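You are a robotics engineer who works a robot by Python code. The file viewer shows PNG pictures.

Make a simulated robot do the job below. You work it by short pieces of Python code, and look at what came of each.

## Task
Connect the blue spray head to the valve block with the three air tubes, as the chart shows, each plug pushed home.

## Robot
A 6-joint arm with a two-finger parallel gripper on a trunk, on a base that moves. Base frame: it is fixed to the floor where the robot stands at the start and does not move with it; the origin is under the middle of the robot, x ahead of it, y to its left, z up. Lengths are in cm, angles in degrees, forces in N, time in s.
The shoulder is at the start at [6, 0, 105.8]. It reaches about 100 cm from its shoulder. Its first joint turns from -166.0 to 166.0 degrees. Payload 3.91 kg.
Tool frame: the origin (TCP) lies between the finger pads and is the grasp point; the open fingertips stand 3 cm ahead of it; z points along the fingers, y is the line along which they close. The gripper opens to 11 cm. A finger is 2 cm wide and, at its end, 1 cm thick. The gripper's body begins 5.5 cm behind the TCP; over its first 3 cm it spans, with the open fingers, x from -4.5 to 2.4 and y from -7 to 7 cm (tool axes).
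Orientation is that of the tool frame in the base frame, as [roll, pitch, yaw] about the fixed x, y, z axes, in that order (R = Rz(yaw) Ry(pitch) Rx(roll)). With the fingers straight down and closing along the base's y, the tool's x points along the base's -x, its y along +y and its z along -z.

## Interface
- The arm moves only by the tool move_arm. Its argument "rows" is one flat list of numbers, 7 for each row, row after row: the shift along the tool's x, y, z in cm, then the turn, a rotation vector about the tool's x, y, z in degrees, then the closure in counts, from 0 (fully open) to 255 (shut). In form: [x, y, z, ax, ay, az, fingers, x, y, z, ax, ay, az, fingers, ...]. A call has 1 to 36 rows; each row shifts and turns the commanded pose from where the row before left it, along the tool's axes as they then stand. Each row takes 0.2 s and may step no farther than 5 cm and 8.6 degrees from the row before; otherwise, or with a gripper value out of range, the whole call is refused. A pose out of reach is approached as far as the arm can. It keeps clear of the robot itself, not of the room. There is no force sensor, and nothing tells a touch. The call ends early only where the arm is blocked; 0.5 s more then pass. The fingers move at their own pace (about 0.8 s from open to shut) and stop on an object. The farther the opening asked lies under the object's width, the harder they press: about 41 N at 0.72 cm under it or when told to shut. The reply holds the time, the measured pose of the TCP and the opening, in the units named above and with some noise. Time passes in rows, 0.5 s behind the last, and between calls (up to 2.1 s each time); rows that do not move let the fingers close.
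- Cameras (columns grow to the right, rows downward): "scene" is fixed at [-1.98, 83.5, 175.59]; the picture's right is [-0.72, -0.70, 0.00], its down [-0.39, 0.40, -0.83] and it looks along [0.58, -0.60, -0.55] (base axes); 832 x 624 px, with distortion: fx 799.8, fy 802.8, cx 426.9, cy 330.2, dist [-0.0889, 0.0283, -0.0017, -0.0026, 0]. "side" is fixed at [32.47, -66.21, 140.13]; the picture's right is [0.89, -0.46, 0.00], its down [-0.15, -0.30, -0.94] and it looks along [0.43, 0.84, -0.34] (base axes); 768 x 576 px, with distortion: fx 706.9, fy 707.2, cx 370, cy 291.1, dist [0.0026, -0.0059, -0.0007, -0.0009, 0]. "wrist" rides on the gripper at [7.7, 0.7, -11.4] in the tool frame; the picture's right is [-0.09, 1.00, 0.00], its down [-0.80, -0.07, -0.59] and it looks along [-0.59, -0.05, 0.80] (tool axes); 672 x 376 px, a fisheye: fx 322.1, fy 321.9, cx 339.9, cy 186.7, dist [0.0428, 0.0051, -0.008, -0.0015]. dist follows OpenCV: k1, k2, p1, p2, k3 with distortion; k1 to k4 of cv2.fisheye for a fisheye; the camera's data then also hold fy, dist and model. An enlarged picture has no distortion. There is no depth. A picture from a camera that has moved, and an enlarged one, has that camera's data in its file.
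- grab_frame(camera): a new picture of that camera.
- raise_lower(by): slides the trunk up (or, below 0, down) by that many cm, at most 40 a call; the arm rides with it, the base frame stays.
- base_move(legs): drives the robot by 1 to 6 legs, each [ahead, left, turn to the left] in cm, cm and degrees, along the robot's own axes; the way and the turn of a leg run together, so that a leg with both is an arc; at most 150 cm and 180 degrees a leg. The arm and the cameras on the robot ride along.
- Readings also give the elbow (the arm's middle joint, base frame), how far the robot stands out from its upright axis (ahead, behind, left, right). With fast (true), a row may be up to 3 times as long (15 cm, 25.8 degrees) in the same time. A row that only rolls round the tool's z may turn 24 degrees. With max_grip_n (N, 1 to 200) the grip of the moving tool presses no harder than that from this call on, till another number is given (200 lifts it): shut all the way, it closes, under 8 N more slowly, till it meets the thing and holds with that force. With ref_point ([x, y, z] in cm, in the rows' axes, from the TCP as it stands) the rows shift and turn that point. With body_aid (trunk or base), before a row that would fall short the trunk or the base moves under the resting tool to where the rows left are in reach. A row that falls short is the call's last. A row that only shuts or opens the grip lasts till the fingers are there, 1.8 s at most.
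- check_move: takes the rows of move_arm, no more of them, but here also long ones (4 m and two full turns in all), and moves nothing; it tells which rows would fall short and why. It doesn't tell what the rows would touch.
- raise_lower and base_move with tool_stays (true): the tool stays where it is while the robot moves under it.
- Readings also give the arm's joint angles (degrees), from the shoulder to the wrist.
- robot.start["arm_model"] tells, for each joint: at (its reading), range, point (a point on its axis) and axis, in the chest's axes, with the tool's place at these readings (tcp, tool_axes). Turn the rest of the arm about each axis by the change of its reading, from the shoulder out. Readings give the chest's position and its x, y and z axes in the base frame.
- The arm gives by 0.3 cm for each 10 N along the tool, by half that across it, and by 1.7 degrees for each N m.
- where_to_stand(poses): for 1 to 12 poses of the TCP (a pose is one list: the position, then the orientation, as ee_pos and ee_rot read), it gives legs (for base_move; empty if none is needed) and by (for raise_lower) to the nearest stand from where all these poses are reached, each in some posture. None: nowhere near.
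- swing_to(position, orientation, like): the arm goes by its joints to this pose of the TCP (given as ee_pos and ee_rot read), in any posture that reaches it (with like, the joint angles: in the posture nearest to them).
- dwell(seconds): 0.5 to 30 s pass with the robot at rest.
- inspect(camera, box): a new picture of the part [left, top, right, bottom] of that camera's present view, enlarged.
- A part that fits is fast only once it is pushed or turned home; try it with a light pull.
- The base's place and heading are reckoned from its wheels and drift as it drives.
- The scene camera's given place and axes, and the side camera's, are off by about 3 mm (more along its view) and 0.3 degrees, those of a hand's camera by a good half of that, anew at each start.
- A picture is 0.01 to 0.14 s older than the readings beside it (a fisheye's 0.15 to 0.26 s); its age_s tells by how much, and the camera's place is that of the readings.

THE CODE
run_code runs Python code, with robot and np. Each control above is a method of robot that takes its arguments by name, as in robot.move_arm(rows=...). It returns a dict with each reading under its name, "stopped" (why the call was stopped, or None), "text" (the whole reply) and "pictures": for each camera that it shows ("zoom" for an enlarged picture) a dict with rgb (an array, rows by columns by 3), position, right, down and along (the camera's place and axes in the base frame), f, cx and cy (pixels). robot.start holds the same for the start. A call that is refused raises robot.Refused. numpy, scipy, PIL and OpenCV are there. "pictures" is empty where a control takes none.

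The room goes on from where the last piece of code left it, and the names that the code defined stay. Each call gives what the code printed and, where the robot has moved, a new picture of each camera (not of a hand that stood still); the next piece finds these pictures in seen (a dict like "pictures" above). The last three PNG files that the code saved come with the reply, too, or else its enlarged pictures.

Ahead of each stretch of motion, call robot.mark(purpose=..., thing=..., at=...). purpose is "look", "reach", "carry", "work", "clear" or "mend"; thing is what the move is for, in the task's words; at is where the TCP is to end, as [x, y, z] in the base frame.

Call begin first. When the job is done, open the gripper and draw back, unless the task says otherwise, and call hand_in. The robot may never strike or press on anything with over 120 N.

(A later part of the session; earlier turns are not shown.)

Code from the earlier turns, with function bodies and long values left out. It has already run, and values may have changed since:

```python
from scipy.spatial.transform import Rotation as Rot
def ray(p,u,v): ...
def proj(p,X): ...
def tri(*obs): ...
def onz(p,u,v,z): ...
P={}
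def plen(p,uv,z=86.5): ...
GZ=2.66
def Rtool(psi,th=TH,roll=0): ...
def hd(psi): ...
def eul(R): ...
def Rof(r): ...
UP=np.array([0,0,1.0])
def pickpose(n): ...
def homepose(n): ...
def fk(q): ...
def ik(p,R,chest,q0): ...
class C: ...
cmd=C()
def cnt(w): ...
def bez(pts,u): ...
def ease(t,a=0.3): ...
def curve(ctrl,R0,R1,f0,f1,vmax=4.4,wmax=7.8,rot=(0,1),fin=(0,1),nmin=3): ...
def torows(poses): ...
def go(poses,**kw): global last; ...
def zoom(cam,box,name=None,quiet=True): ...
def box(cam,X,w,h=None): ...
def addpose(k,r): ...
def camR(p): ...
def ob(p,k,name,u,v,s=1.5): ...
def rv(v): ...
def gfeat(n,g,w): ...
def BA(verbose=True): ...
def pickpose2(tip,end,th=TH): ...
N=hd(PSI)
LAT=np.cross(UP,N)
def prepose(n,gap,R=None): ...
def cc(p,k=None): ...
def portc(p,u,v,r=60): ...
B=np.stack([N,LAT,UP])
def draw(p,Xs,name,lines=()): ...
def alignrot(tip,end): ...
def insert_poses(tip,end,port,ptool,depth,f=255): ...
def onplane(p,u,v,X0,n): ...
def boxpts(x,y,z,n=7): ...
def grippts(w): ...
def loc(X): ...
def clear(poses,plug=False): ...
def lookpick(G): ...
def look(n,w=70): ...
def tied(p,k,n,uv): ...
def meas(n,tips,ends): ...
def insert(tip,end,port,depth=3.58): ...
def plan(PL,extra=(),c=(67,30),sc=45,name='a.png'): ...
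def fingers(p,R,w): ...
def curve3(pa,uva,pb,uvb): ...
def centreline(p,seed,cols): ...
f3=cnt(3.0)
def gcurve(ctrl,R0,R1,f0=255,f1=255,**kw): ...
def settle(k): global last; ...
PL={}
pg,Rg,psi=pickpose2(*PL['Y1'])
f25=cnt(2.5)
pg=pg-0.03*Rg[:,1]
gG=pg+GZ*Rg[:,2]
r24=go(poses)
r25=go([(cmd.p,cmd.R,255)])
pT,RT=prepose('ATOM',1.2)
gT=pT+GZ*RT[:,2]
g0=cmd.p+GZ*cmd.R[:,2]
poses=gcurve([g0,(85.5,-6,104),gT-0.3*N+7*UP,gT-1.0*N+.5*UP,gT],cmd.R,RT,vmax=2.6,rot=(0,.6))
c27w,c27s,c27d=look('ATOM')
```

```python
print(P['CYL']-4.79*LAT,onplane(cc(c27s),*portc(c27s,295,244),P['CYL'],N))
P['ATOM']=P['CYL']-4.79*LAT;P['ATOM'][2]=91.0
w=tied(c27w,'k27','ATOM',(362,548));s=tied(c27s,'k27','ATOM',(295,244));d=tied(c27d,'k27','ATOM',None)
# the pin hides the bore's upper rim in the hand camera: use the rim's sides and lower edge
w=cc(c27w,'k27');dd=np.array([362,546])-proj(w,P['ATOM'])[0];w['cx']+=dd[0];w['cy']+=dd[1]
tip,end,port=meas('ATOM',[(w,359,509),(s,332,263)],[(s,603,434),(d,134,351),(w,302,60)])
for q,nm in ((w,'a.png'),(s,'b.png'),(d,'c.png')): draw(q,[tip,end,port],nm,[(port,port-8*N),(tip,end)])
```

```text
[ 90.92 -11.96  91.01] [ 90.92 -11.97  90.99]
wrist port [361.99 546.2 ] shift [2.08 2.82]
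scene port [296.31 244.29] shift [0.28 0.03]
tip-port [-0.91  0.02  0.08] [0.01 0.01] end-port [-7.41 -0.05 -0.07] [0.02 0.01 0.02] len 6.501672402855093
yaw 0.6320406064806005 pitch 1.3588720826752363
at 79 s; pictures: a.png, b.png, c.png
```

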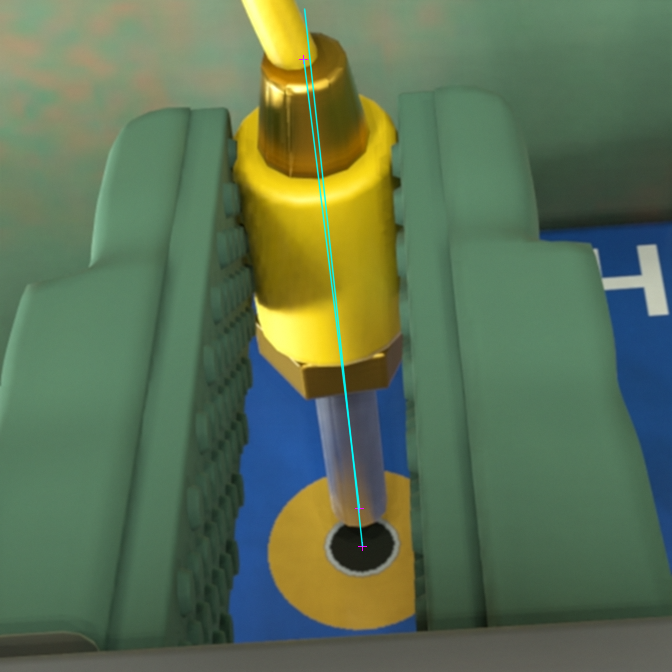

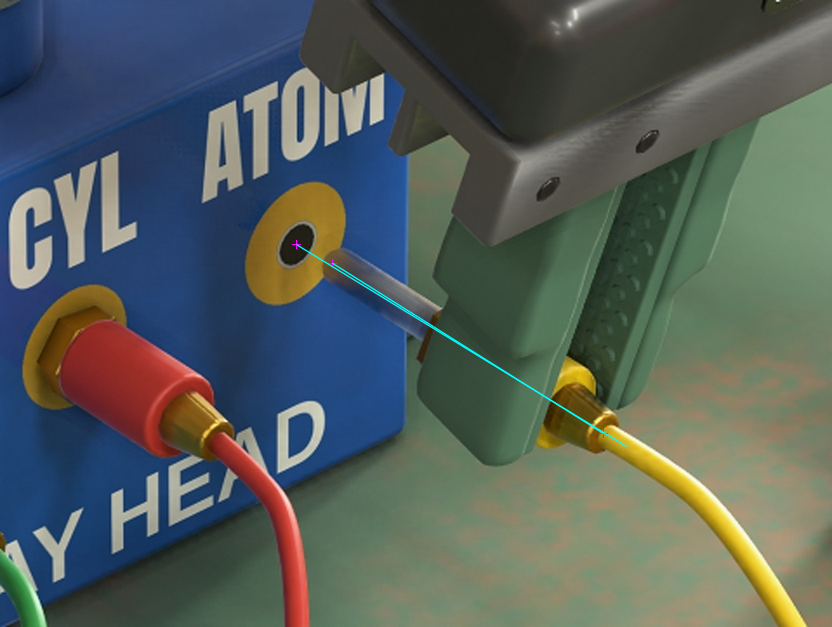

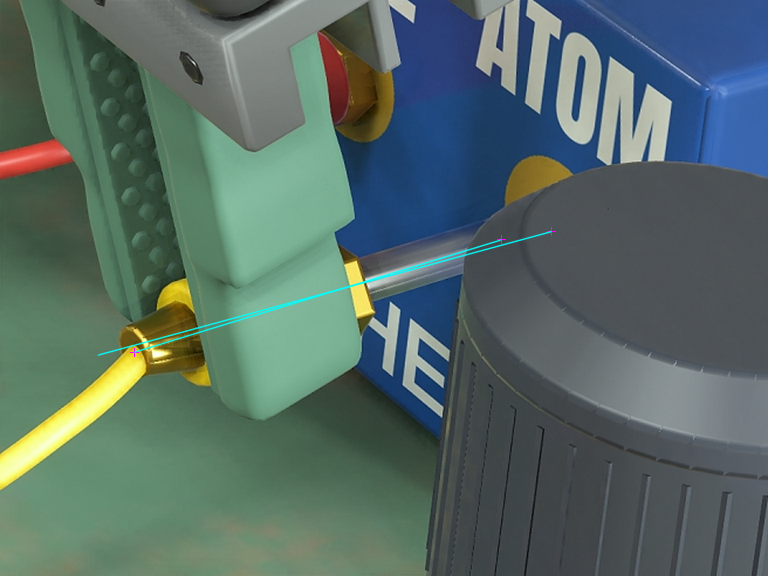

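```python
poses,pm,R1=insert(tip+0.01*UP,end,port,3.55)
robot.mark(purpose='work',thing='yellow tube plug into ATOM',at=[float(x) for x in pm+3*N])
r28=go(poses);addpose('k28',r28)
c28w,c28s,c28d=look('ATOM')
```

```text
n 12 t 82.1 stopped None pos [88.39, -11.69, 93.63] err [-0.34  0.02 -0.02] rot err [-0.04  0.56  0.15] open 1.36 q [11.1, 55.5, 0.0, 61.1, 2.1, 47.5, -7.5]
at 82 s; pictures: scene, wrist, side, a.png, b.png, c.png
```

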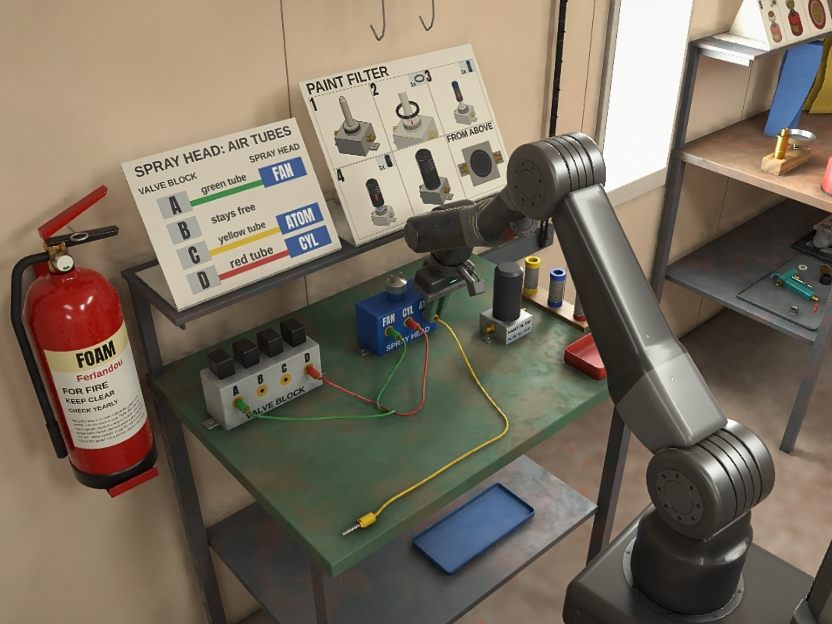

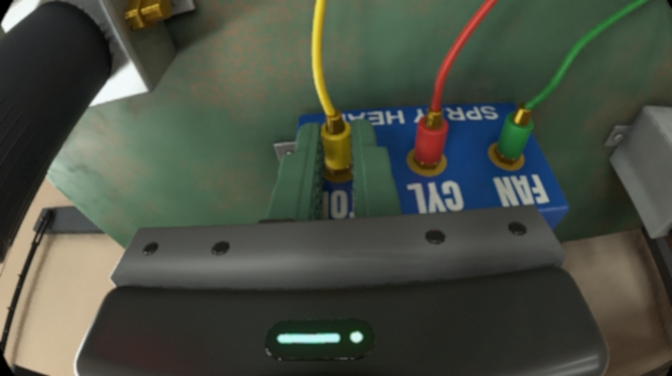

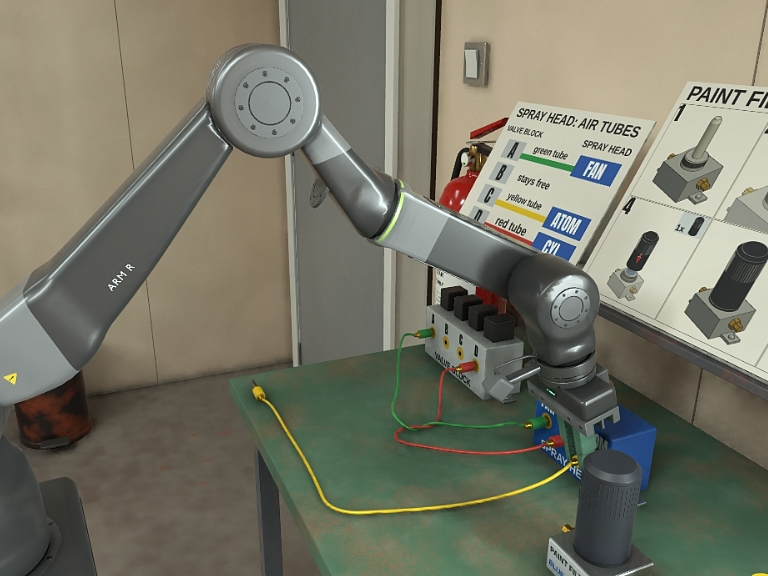

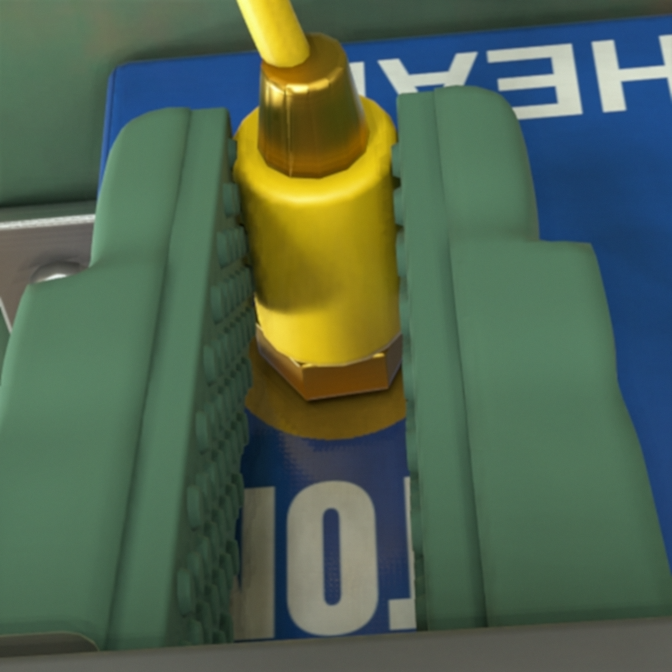

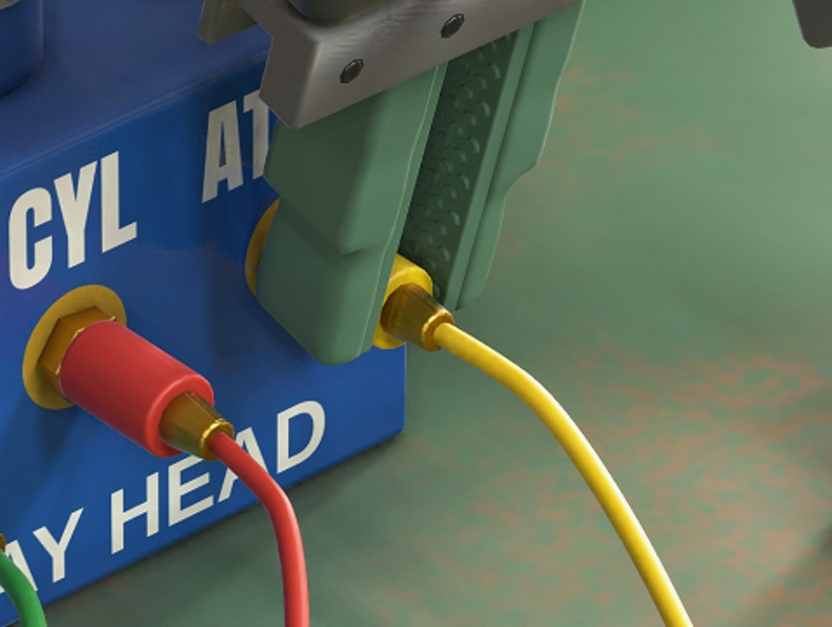

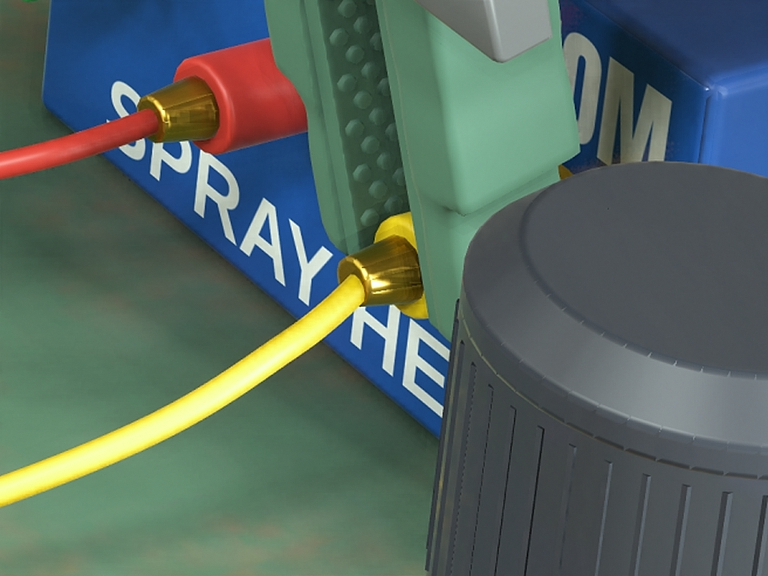

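```python
e28,e=tri((s,437,331),(d,352,281));print('ATOM',B@(e28-P['ATOM']),e,B@(e28-end))
e_,e=tri((s,217,439),(d,150,119));print('CYL',B@(e_-P['CYL']),e)
```

```text
ATOM [-3.54  0.05  0.03] [0. 0.] [3.87 0.11 0.11]
CYL [-3.57  0.03 -0.01] [0.01 0.01]
at 82 s; pictures: none, as the robot has not moved
```

```python
robot.mark(purpose='work',thing='yellow plug in ATOM, light pull',at=[float(x) for x in pm+2.83*N])
r29=go([(pm+3.2*N,R1,255),(pm+2.83*N,R1,255)]);addpose('k29',r29)
u4=zoom('side',box('side',P['ATOM']-2.5*N,91),'a.png')
t2=zoom('scene',[300,475,390,545],'b.png')
t3=zoom('side',[230,355,330,430],'c.png')
```

```text
n 2 t 82.7 stopped None pos [88.36, -11.68, 93.58] err [ 0.35 -0.02 -0.07] rot err [-0.29 -0.12  0.2 ] open 1.36 q [11.1, 54.9, 0.0, 62.4, 2.2, 46.0, -7.6]
at 83 s; pictures: scene, wrist, side, a.png, b.png, c.png
```

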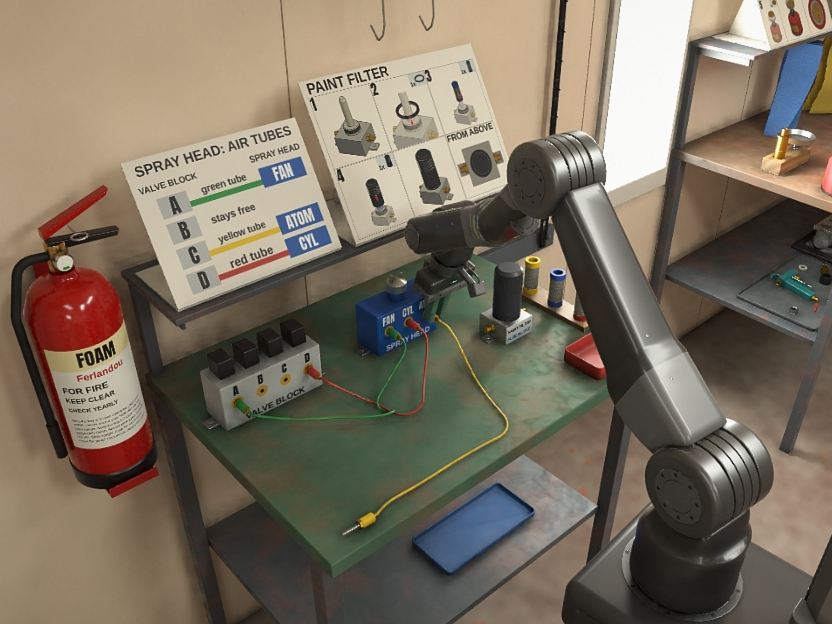

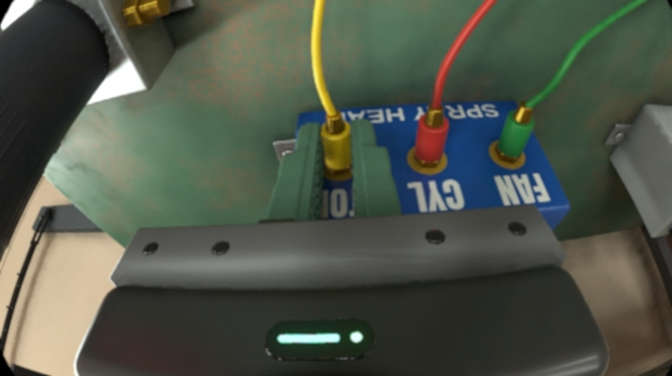

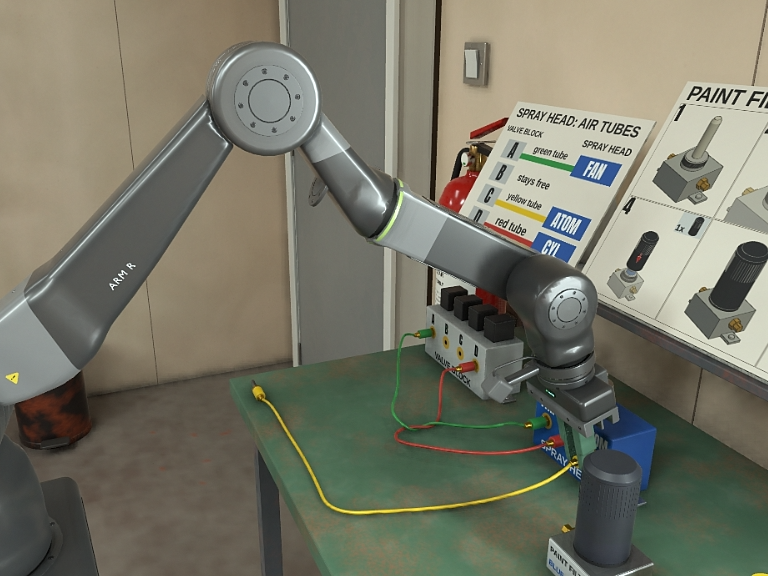

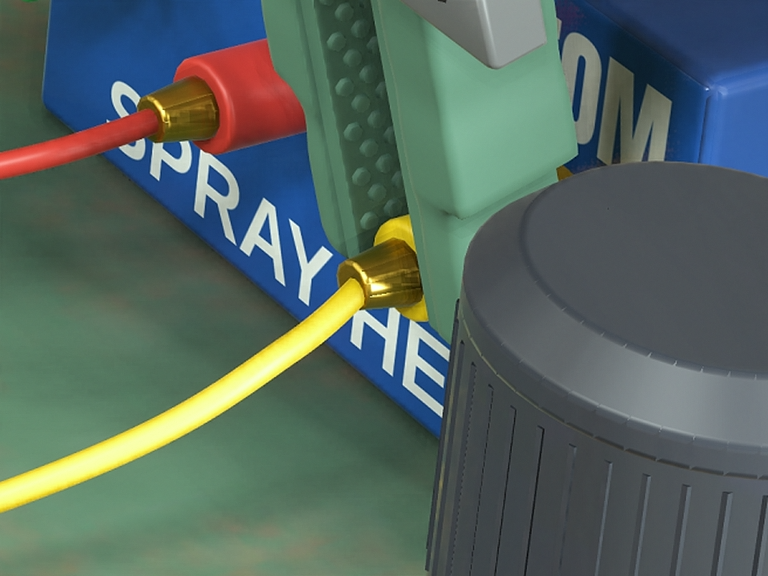

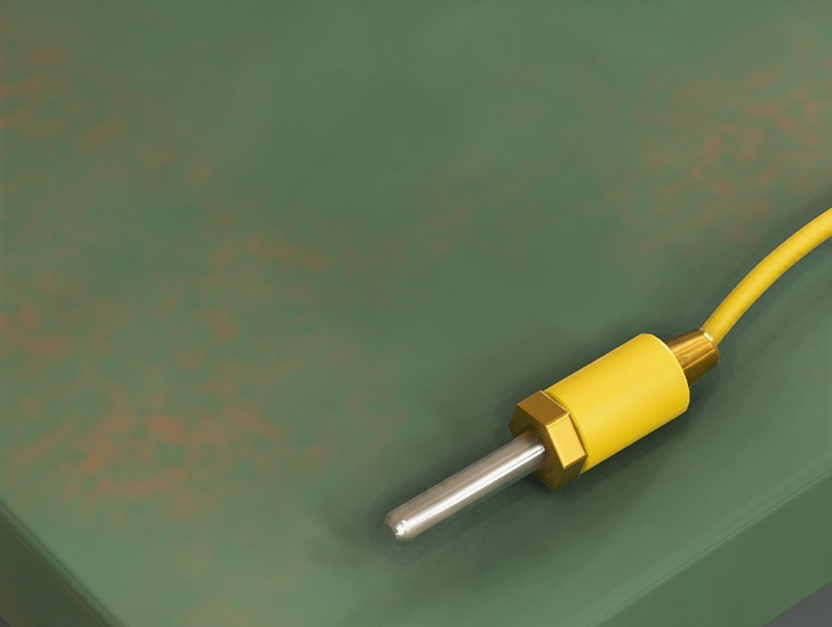

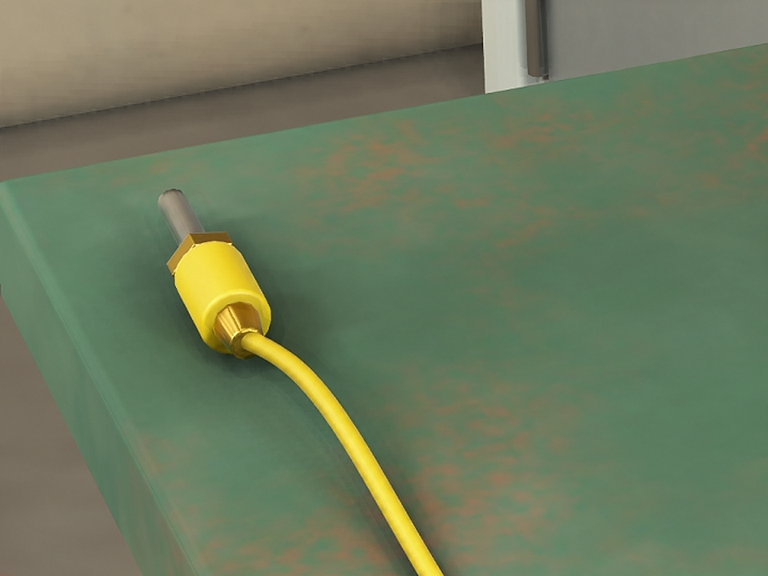

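```python
pg,Rg,psi=pickpose2(*PL['Y2']);u=hd(psi);pg=pg+0.05*u;gG=pg+GZ*Rg[:,2]
g0=cmd.p+GZ*cmd.R[:,2]
poses=gcurve([g0,g0-11*cmd.R[:,2],(78,4,100),gG-15*Rg[:,2],gG-5*Rg[:,2],gG],cmd.R,Rg,f3,f3,vmax=4.2,wmax=8.2,rot=(.2,.85))
cl=clear(poses);print(len(poses),cl)
for q in poses: print(q[0]+GZ*q[1][:,2],q[2],round(np.degrees(Rot.from_matrix(Rg.T@q[1]).magnitude()),1),Rg.T@(q[0]-pg))
assert cl['filter']>2.5 and cl['noz']>1
robot.mark(purpose='clear',thing='yellow plug in ATOM',at=[float(x) for x in cmd.p])
go([(cmd.p,cmd.R,f3)])
robot.mark(purpose='reach',thing='second plug of the yellow tube',at=[float(x) for x in pg])
r30=go(poses);addpose('k30',r30)
c30w,c30s,c30d=lookpick(gG)
```

```text
22 {'vb': 17.01, 'sol': 18.29, 'sh': 1.13, 'noz': 1.66, 'shelf': 4.64, 'filter': 3.93, 'fbase': 4.95, 'table': 0.14}
[ 88.72 -11.72  91.28] 185 90.0 [ 35.27 -29.49 -16.17]
[ 88.51 -11.67  91.91] 185 90.0 [ 35.04 -29.28 -16.76]
[ 88.03 -11.41  93.11] 185 90.0 [ 34.47 -28.78 -17.83]
[ 87.13 -10.61  94.74] 185 90.0 [ 33.28 -27.82 -19.16]
[85.72 -8.95 96.37] 185 89.7 [ 31.32 -26.27 -20.24]
[83.9  -6.49 97.65] 185 87.1 [ 28.78 -24.25 -20.76]
[81.85 -3.53 98.51] 185 81.4 [ 25.95 -21.96 -20.74]
[79.77 -0.44 98.99] 185 73.6 [ 23.14 -19.64 -20.33]
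[77.69  2.69 99.2 ] 185 65.5 [ 20.37 -17.34 -19.66]
[75.63  5.84 99.2 ] 185 57.5 [ 17.65 -15.07 -18.77]
[73.58  8.98 99.02] 185 49.4 [ 14.98 -12.82 -17.7 ]
[71.55 12.13 98.64] 185 41.3 [ 12.36 -10.61 -16.45]
[69.55 15.26 98.06] 185 33.3 [  9.8   -8.43 -15.01]
[67.6  18.37 97.23] 185 25.2 [  7.33  -6.32 -13.33]
[65.74 21.43 96.08] 185 17.1 [  4.98  -4.31 -11.36]
[64.07 24.33 94.52] 185 9.2 [ 2.87 -2.51 -9.03]
[62.84 26.73 92.61] 185 3.2 [ 1.3  -1.16 -6.51]
[62.16 28.39 90.58] 185 0.4 [ 0.41 -0.38 -4.09]
[61.93 29.34 88.82] 185 0.0 [ 0.08 -0.07 -2.13]
[61.9  29.81 87.61] 185 0.0 [ 0.01 -0.01 -0.83]
[61.91 30.02 86.98] 185 0.0 [ 0.   -0.   -0.17]
[61.92 30.07 86.82] 185 0.0 [0. 0. 0.]
n 1 t 83.5 stopped None pos [88.21, -11.51, 93.69] err [0.2  0.15 0.04] rot err [-0.29 -0.12  0.2 ] open 3.06 q [11.0, 54.8, 0.0, 62.5, 2.2, 45.9, -7.5]
n 22 t 88.9 stopped None pos [61.92, 29.09, 89.46] err [ 0.07 -0.16  0.11] rot err [-0.1   0.01  0.27] open 3.06 q [-30.1, 40.6, 0.0, 99.4, 27.9, 32.5, -77.8]
at 89 s; pictures: scene, wrist, side, a.png, b.png, c.png
```

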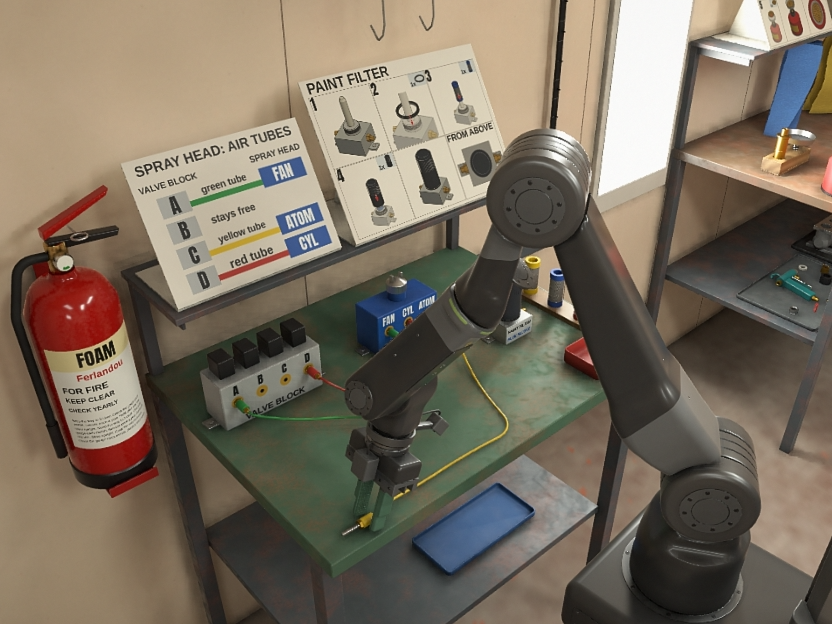

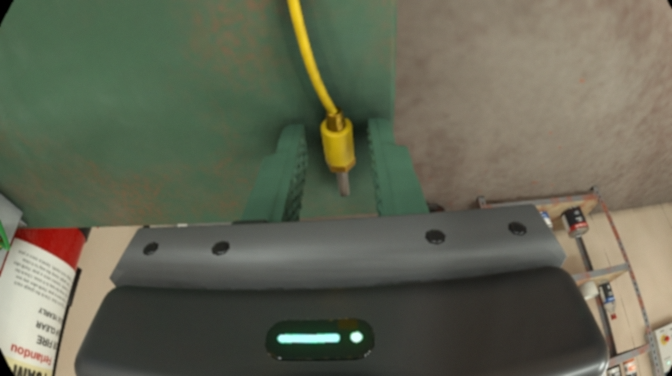

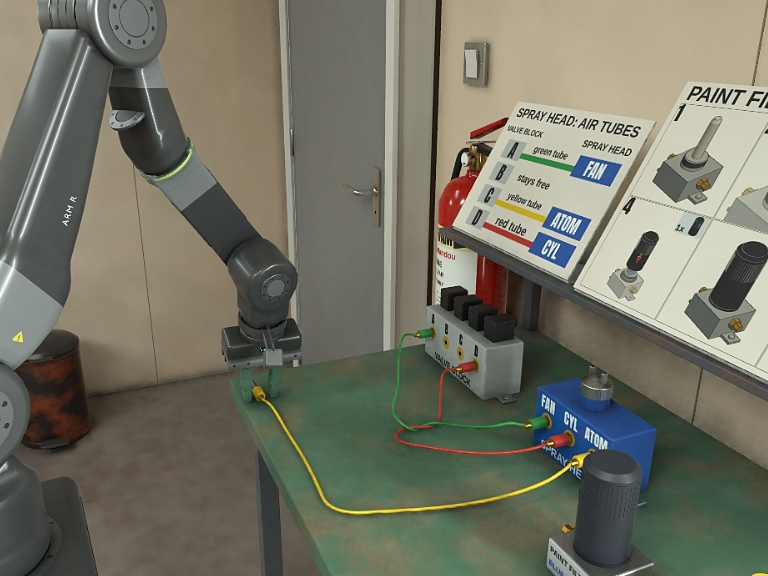

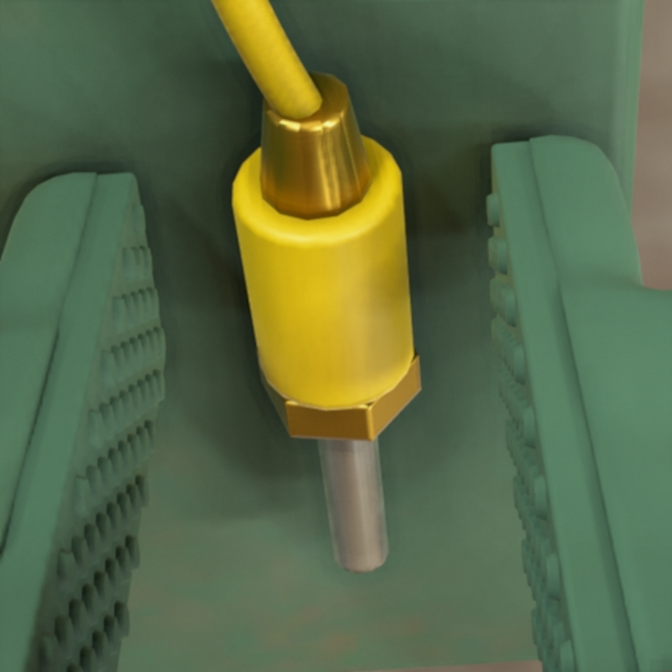

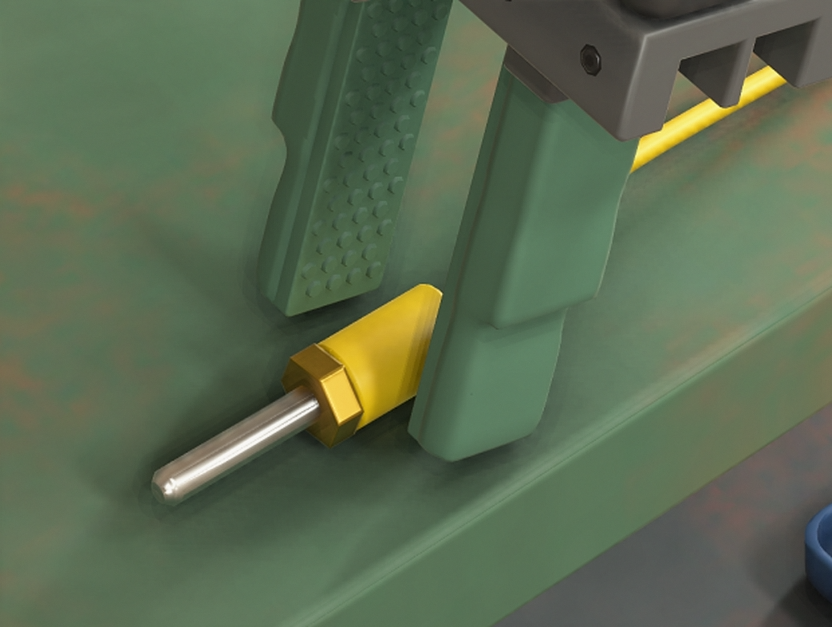

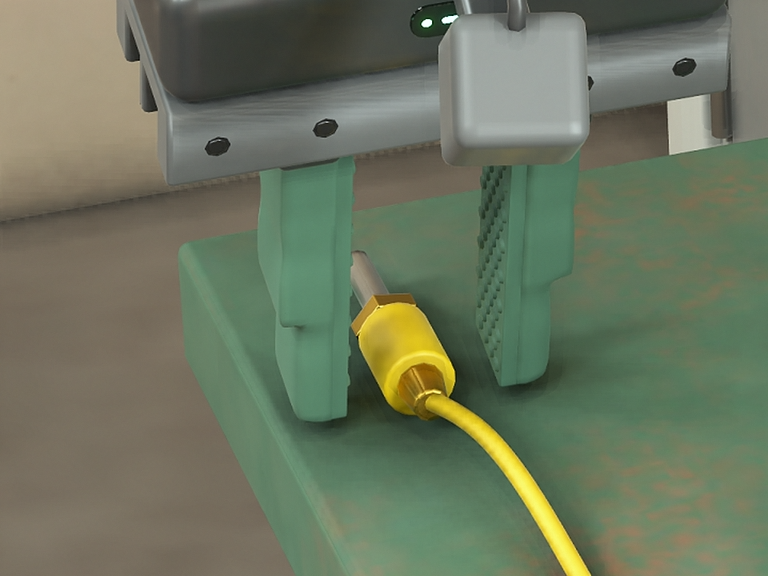

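```python
sa=cc(zoom('scene',[225,360,355,440],'a.png'));da=cc(zoom('side',[370,315,500,440],'b.png'))
def mask_g(p):
    im=p['rgb'].astype(int);return (im[...,1]-im[...,0]>50)&(im[...,1]-im[...,2]>45)
ms,md=mask_g(sa),mask_g(da)
ua=[(u_,np.where(ms[:,u_])[0].mean()) for u_ in range(220,720,60) if ms[:,u_].any()]
ub=[(np.where(md[v_,:330])[0].mean(),v_) for v_ in range(110,460,10) if md[v_,:330].any()]
X=curve3(sa,ua,da,ub);print(loc(X)-np.array([0,loc(P['C'])[1],0]))
```

```text
[[ -6.09   8.96  91.18]
 [ -6.94   7.82  91.14]
 [ -7.78   6.58  90.79]
 [ -8.56   5.3   90.42]
 [ -9.28   3.97  90.12]
 [ -9.96   2.6   89.79]
 [-10.66   1.22  89.55]
 [-11.32  -0.21  89.32]
 [-12.    -1.64  89.09]]
at 89 s; pictures: a.png, b.png
```

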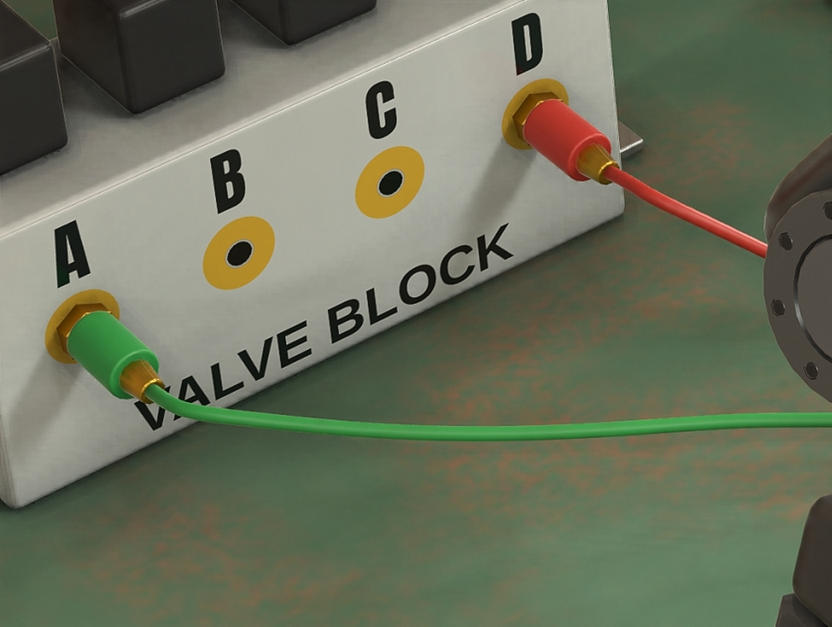

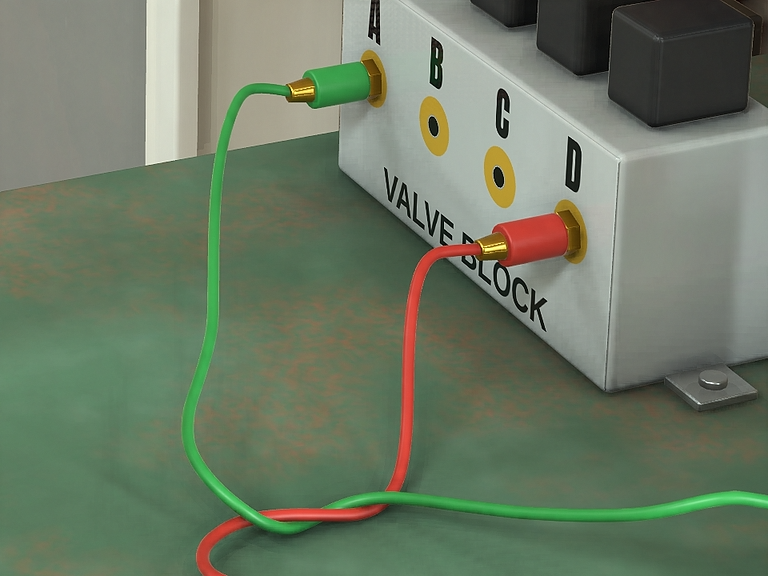

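```python
r31=go([(cmd.p,cmd.R,255)]);addpose('k31',r31)
assert 1.2<r31['opening']<1.5
g0=cmd.p+GZ*cmd.R[:,2]
pC,RC=prepose('C',1.2);gC=pC+GZ*RC[:,2]
poses=gcurve([g0,g0+np.array([1,0,8]),(75,26,97),gC-2.2*N+5*UP,gC-1.2*N+.3*UP,gC],cmd.R,RC,vmax=3.0,wmax=8.2,rot=(0.06,.85))
print(clear(poses,True),len(poses))
print(np.array([loc(q[0]+GZ*q[1][:,2])-np.array([0,loc(P['C'])[1],0]) for q in poses]))
robot.mark(purpose='carry',thing='second yellow plug to port C',at=[float(x) for x in pC])
go(poses);r32=settle('k32')
c32w,c32s,c32d=look('C')
```

```text
n 1 t 89.7 stopped None pos [61.94, 29.2, 89.28] err [ 0.09 -0.05 -0.07] rot err [-0.09  0.1   0.3 ] open 1.33 q [-30.1, 40.7, 0.0, 99.3, 27.9, 32.5, -77.8]
{'vb': 1.23, 'sol': 4.95, 'sh': 15.97, 'noz': 20.81, 'shelf': 8.57, 'filter': 36.63, 'fbase': 34.37, 'table': 0.29} 18
[[-32.02   6.94  86.97]
 [-31.91   6.93  87.54]
 [-31.55   6.88  88.62]
 [-30.67   6.71  90.09]
 [-29.13   6.35  91.62]
 [-27.07   5.82  92.91]
 [-24.82   5.21  93.84]
 [-22.48   4.56  94.47]
 [-20.1    3.87  94.85]
 [-17.7    3.17  95.01]
 [-15.3    2.45  94.94]
 [-12.92   1.74  94.62]
 [-10.61   1.05  94.01]
 [ -8.66   0.5   93.14]
 [ -7.28   0.16  92.19]
 [ -6.46   0.02  91.43]
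 [ -6.02   0.    91.07]
 [ -5.88  -0.    91.01]]
n 18 t 93.8 stopped None pos [86.82, 21.28, 93.62] err [0.15 0.01 0.08] rot err [-0.01 -0.1   0.55] open 1.33 q [-20.3, 52.2, 0.0, 71.1, -11.3, 40.5, 31.7]
94.3 [86.82, 21.29, 93.63] [0.15 0.02 0.09] [-0.01 -0.1   0.55]
at 94 s; pictures: scene, wrist, side, a.png, b.png, c.png
```

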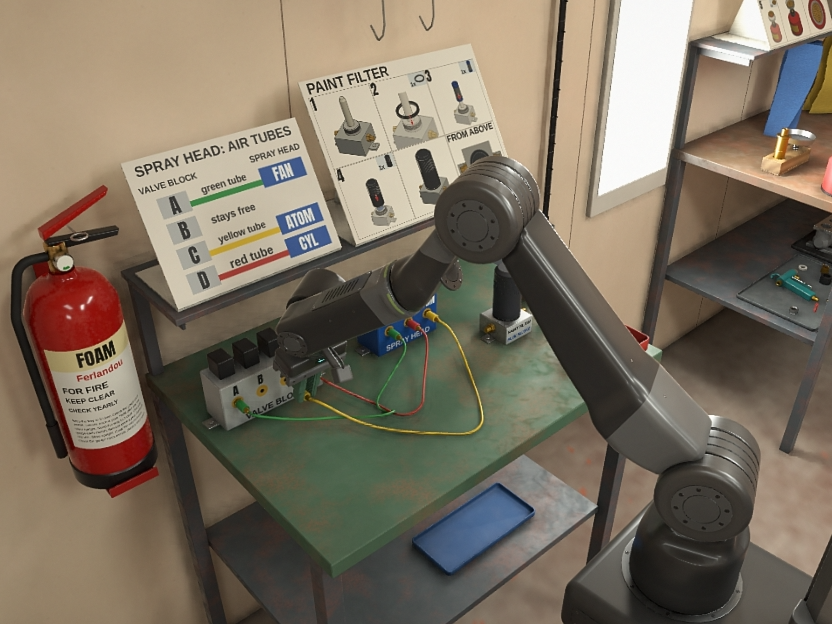

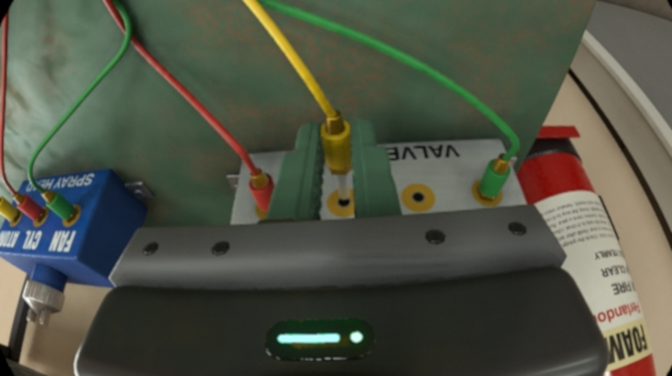

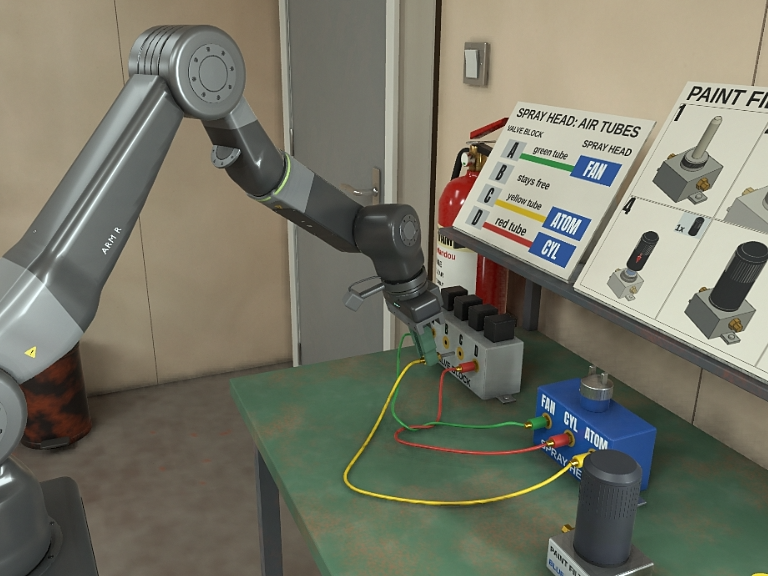

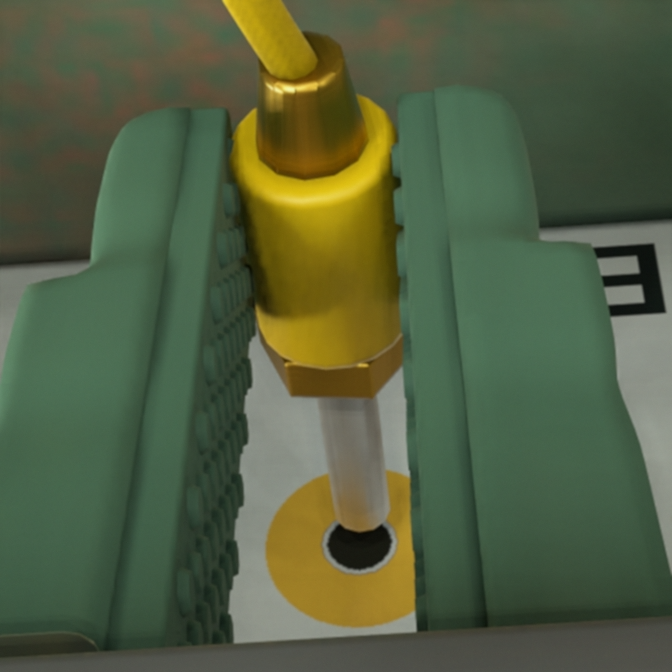

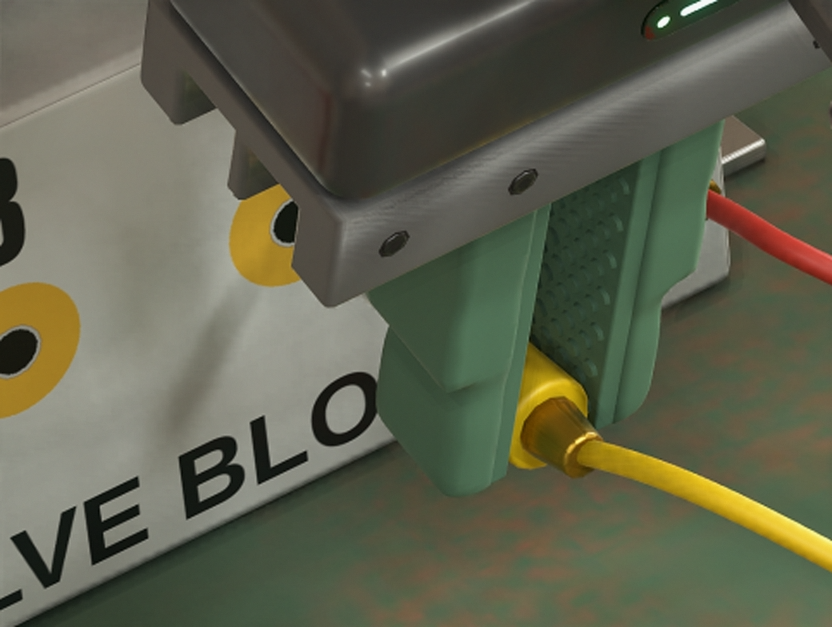

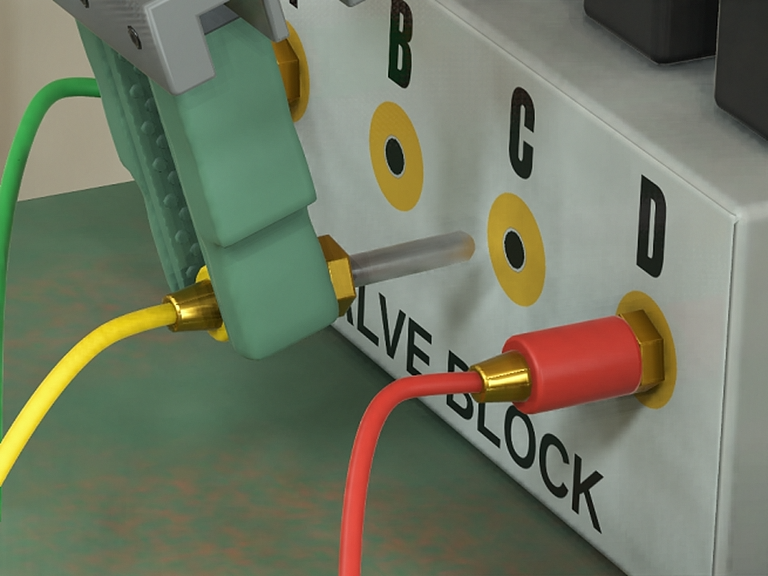

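```python
s=tied(c32s,'k32','C',None);d=tied(c32d,'k32','C',(514,249))
w=cc(c32w,'k32');dd=np.array([359.5,544])-proj(w,P['C'])[0];w['cx']+=dd[0];w['cy']+=dd[1];print(dd)
tip,end,port=meas('C',[(w,362,513),(d,470,245)],[(s,583,454),(d,172,313),(w,302,60)])
for q,nm in ((w,'a.png'),(d,'c.png')): draw(q,[tip,end,port],nm,[(port,port-8*N),(tip,end)])
```

```text
side port [513.91 249.48] shift [-0.45  0.71]
[ 2.77 -1.2 ]
tip-port [-0.95  0.08  0.22] [0.01 0.01] end-port [-7.44 -0.02  0.03] [0.01 0.01 0.02] len 6.493850831807455
yaw 0.9044498761542665 pitch 1.6940330452610897
at 94 s; pictures: a.png, c.png
```

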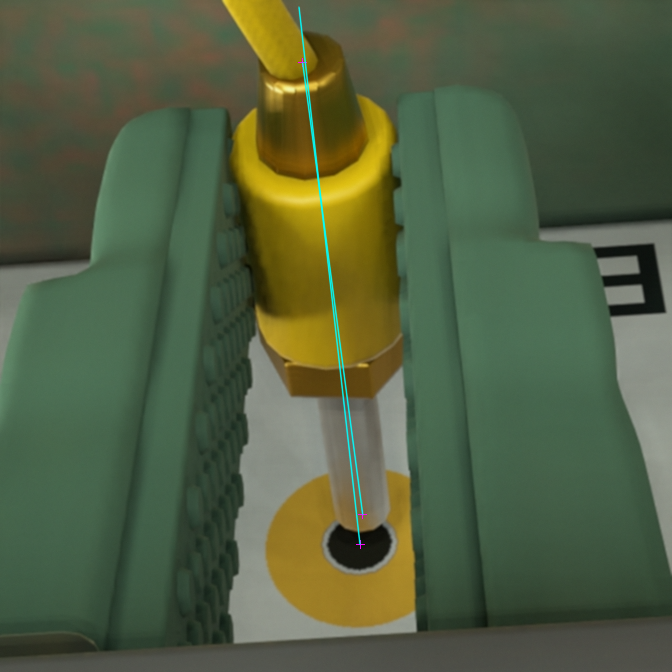

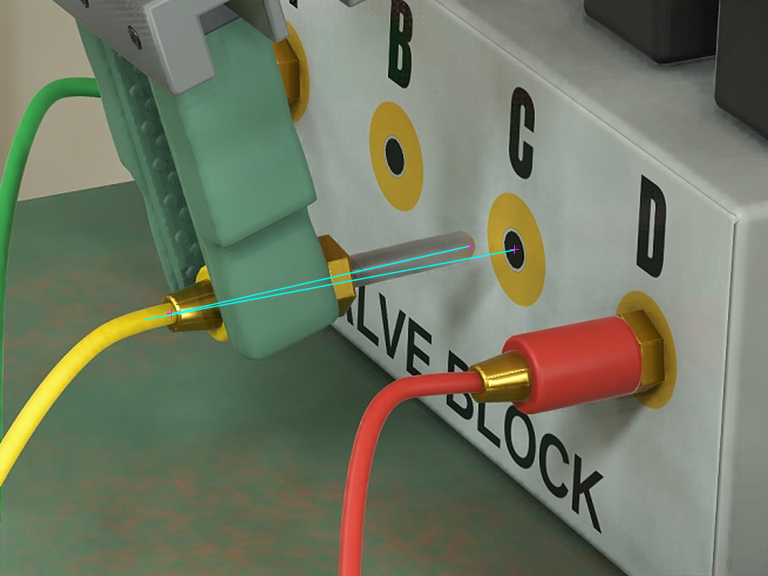

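```python
poses,pm,R1=insert(tip-0.01*LAT,end,port,3.55)
robot.mark(purpose='work',thing='second yellow plug into port C',at=[float(x) for x in pm+3*N])
r33=go(poses);addpose('k33',r33)
c33w,c33s,c33d=look('C')
```

```text
n 12 t 96.8 stopped None pos [90.8, 21.09, 93.5] err [-0.43  0.15  0.02] rot err [-0.05  0.41  0.14] open 1.33 q [-18.7, 57.4, 0.0, 59.5, -8.5, 48.9, 28.5]
at 97 s; pictures: scene, wrist, side, a.png, b.png, c.png
```

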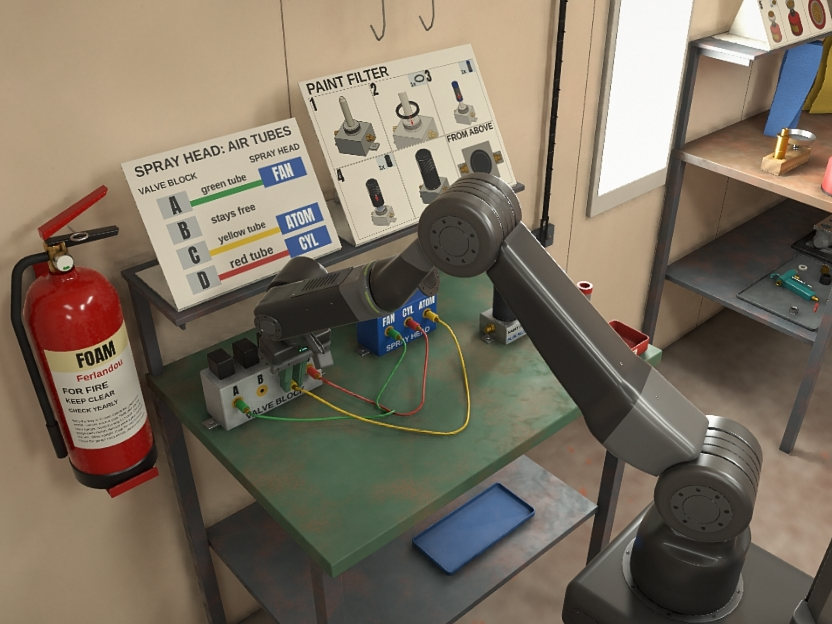

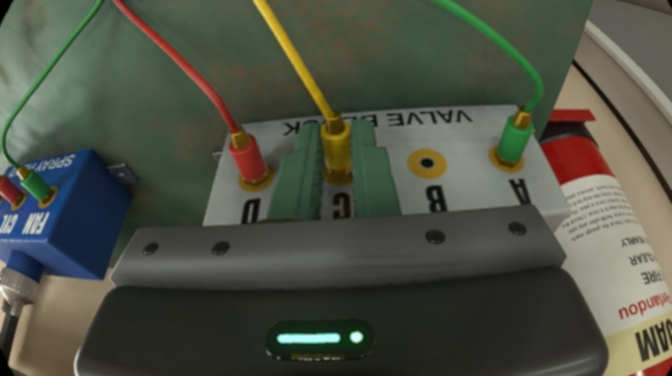

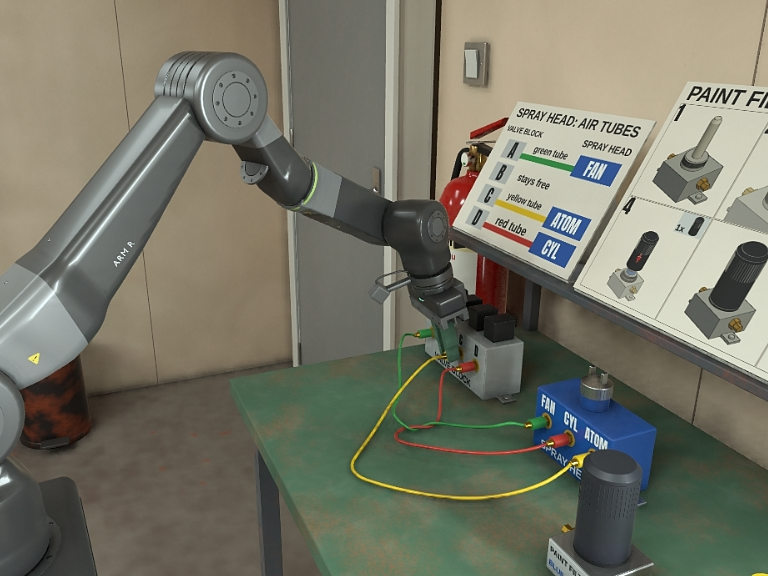

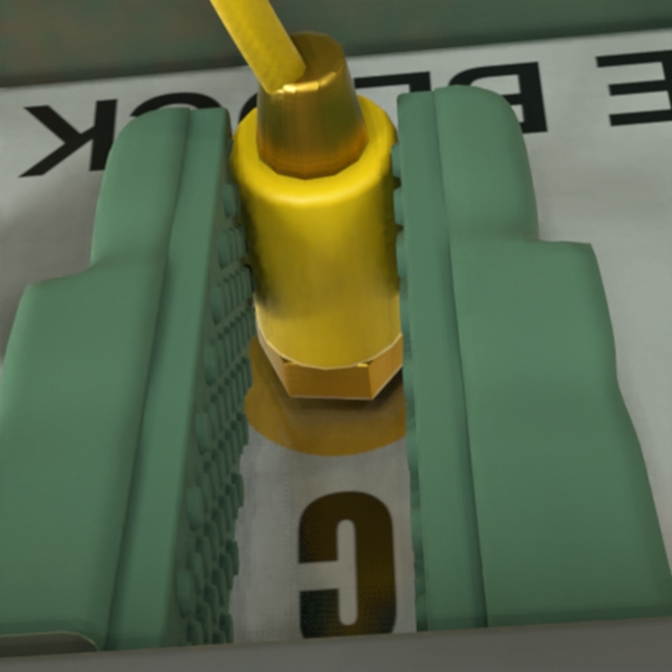

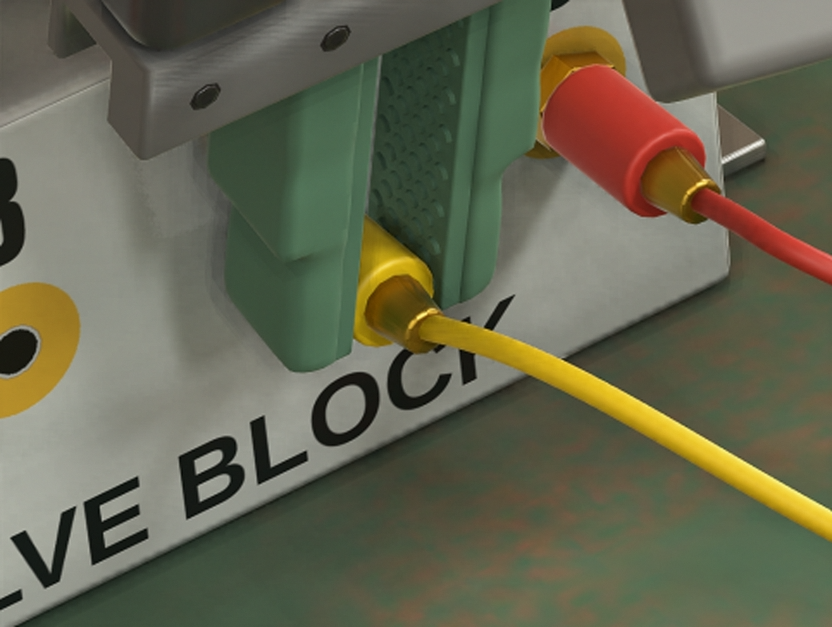

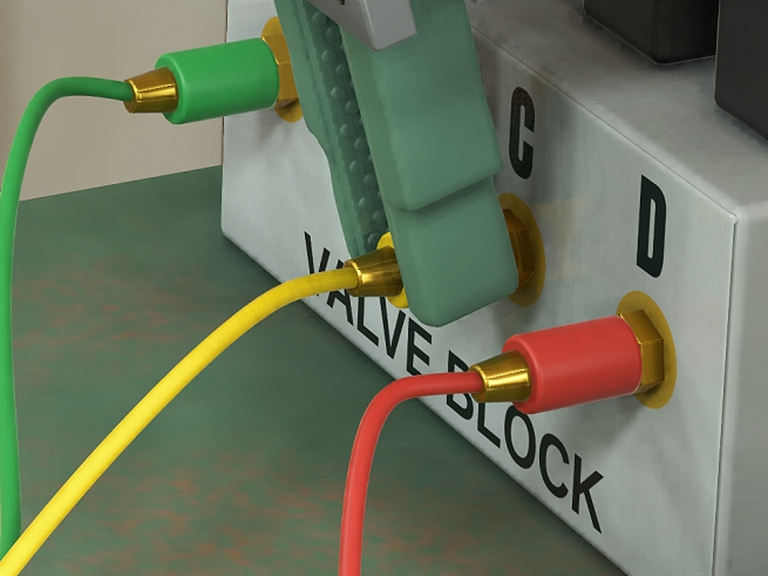

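```python
e33,e=tri((s,423,331),(d,350,278));print('C',B@(e33-P['C']),e)
e_,e=tri((s,701,200),(d,478,383));print('D',B@(e_-P['D']),e)
r34=settle('k34')
c34w,c34s,c34d=look('C')
```

```text
C [-3.54  0.1   0.01] [0.02 0.02]
D [-3.54  0.   -0.01] [0.01 0.01]
97.3 [90.8, 21.08, 93.5] [-0.43  0.14  0.02] [-0.04  0.51  0.24]
at 97 s; pictures: scene, wrist, side, a.png, b.png, c.png
```

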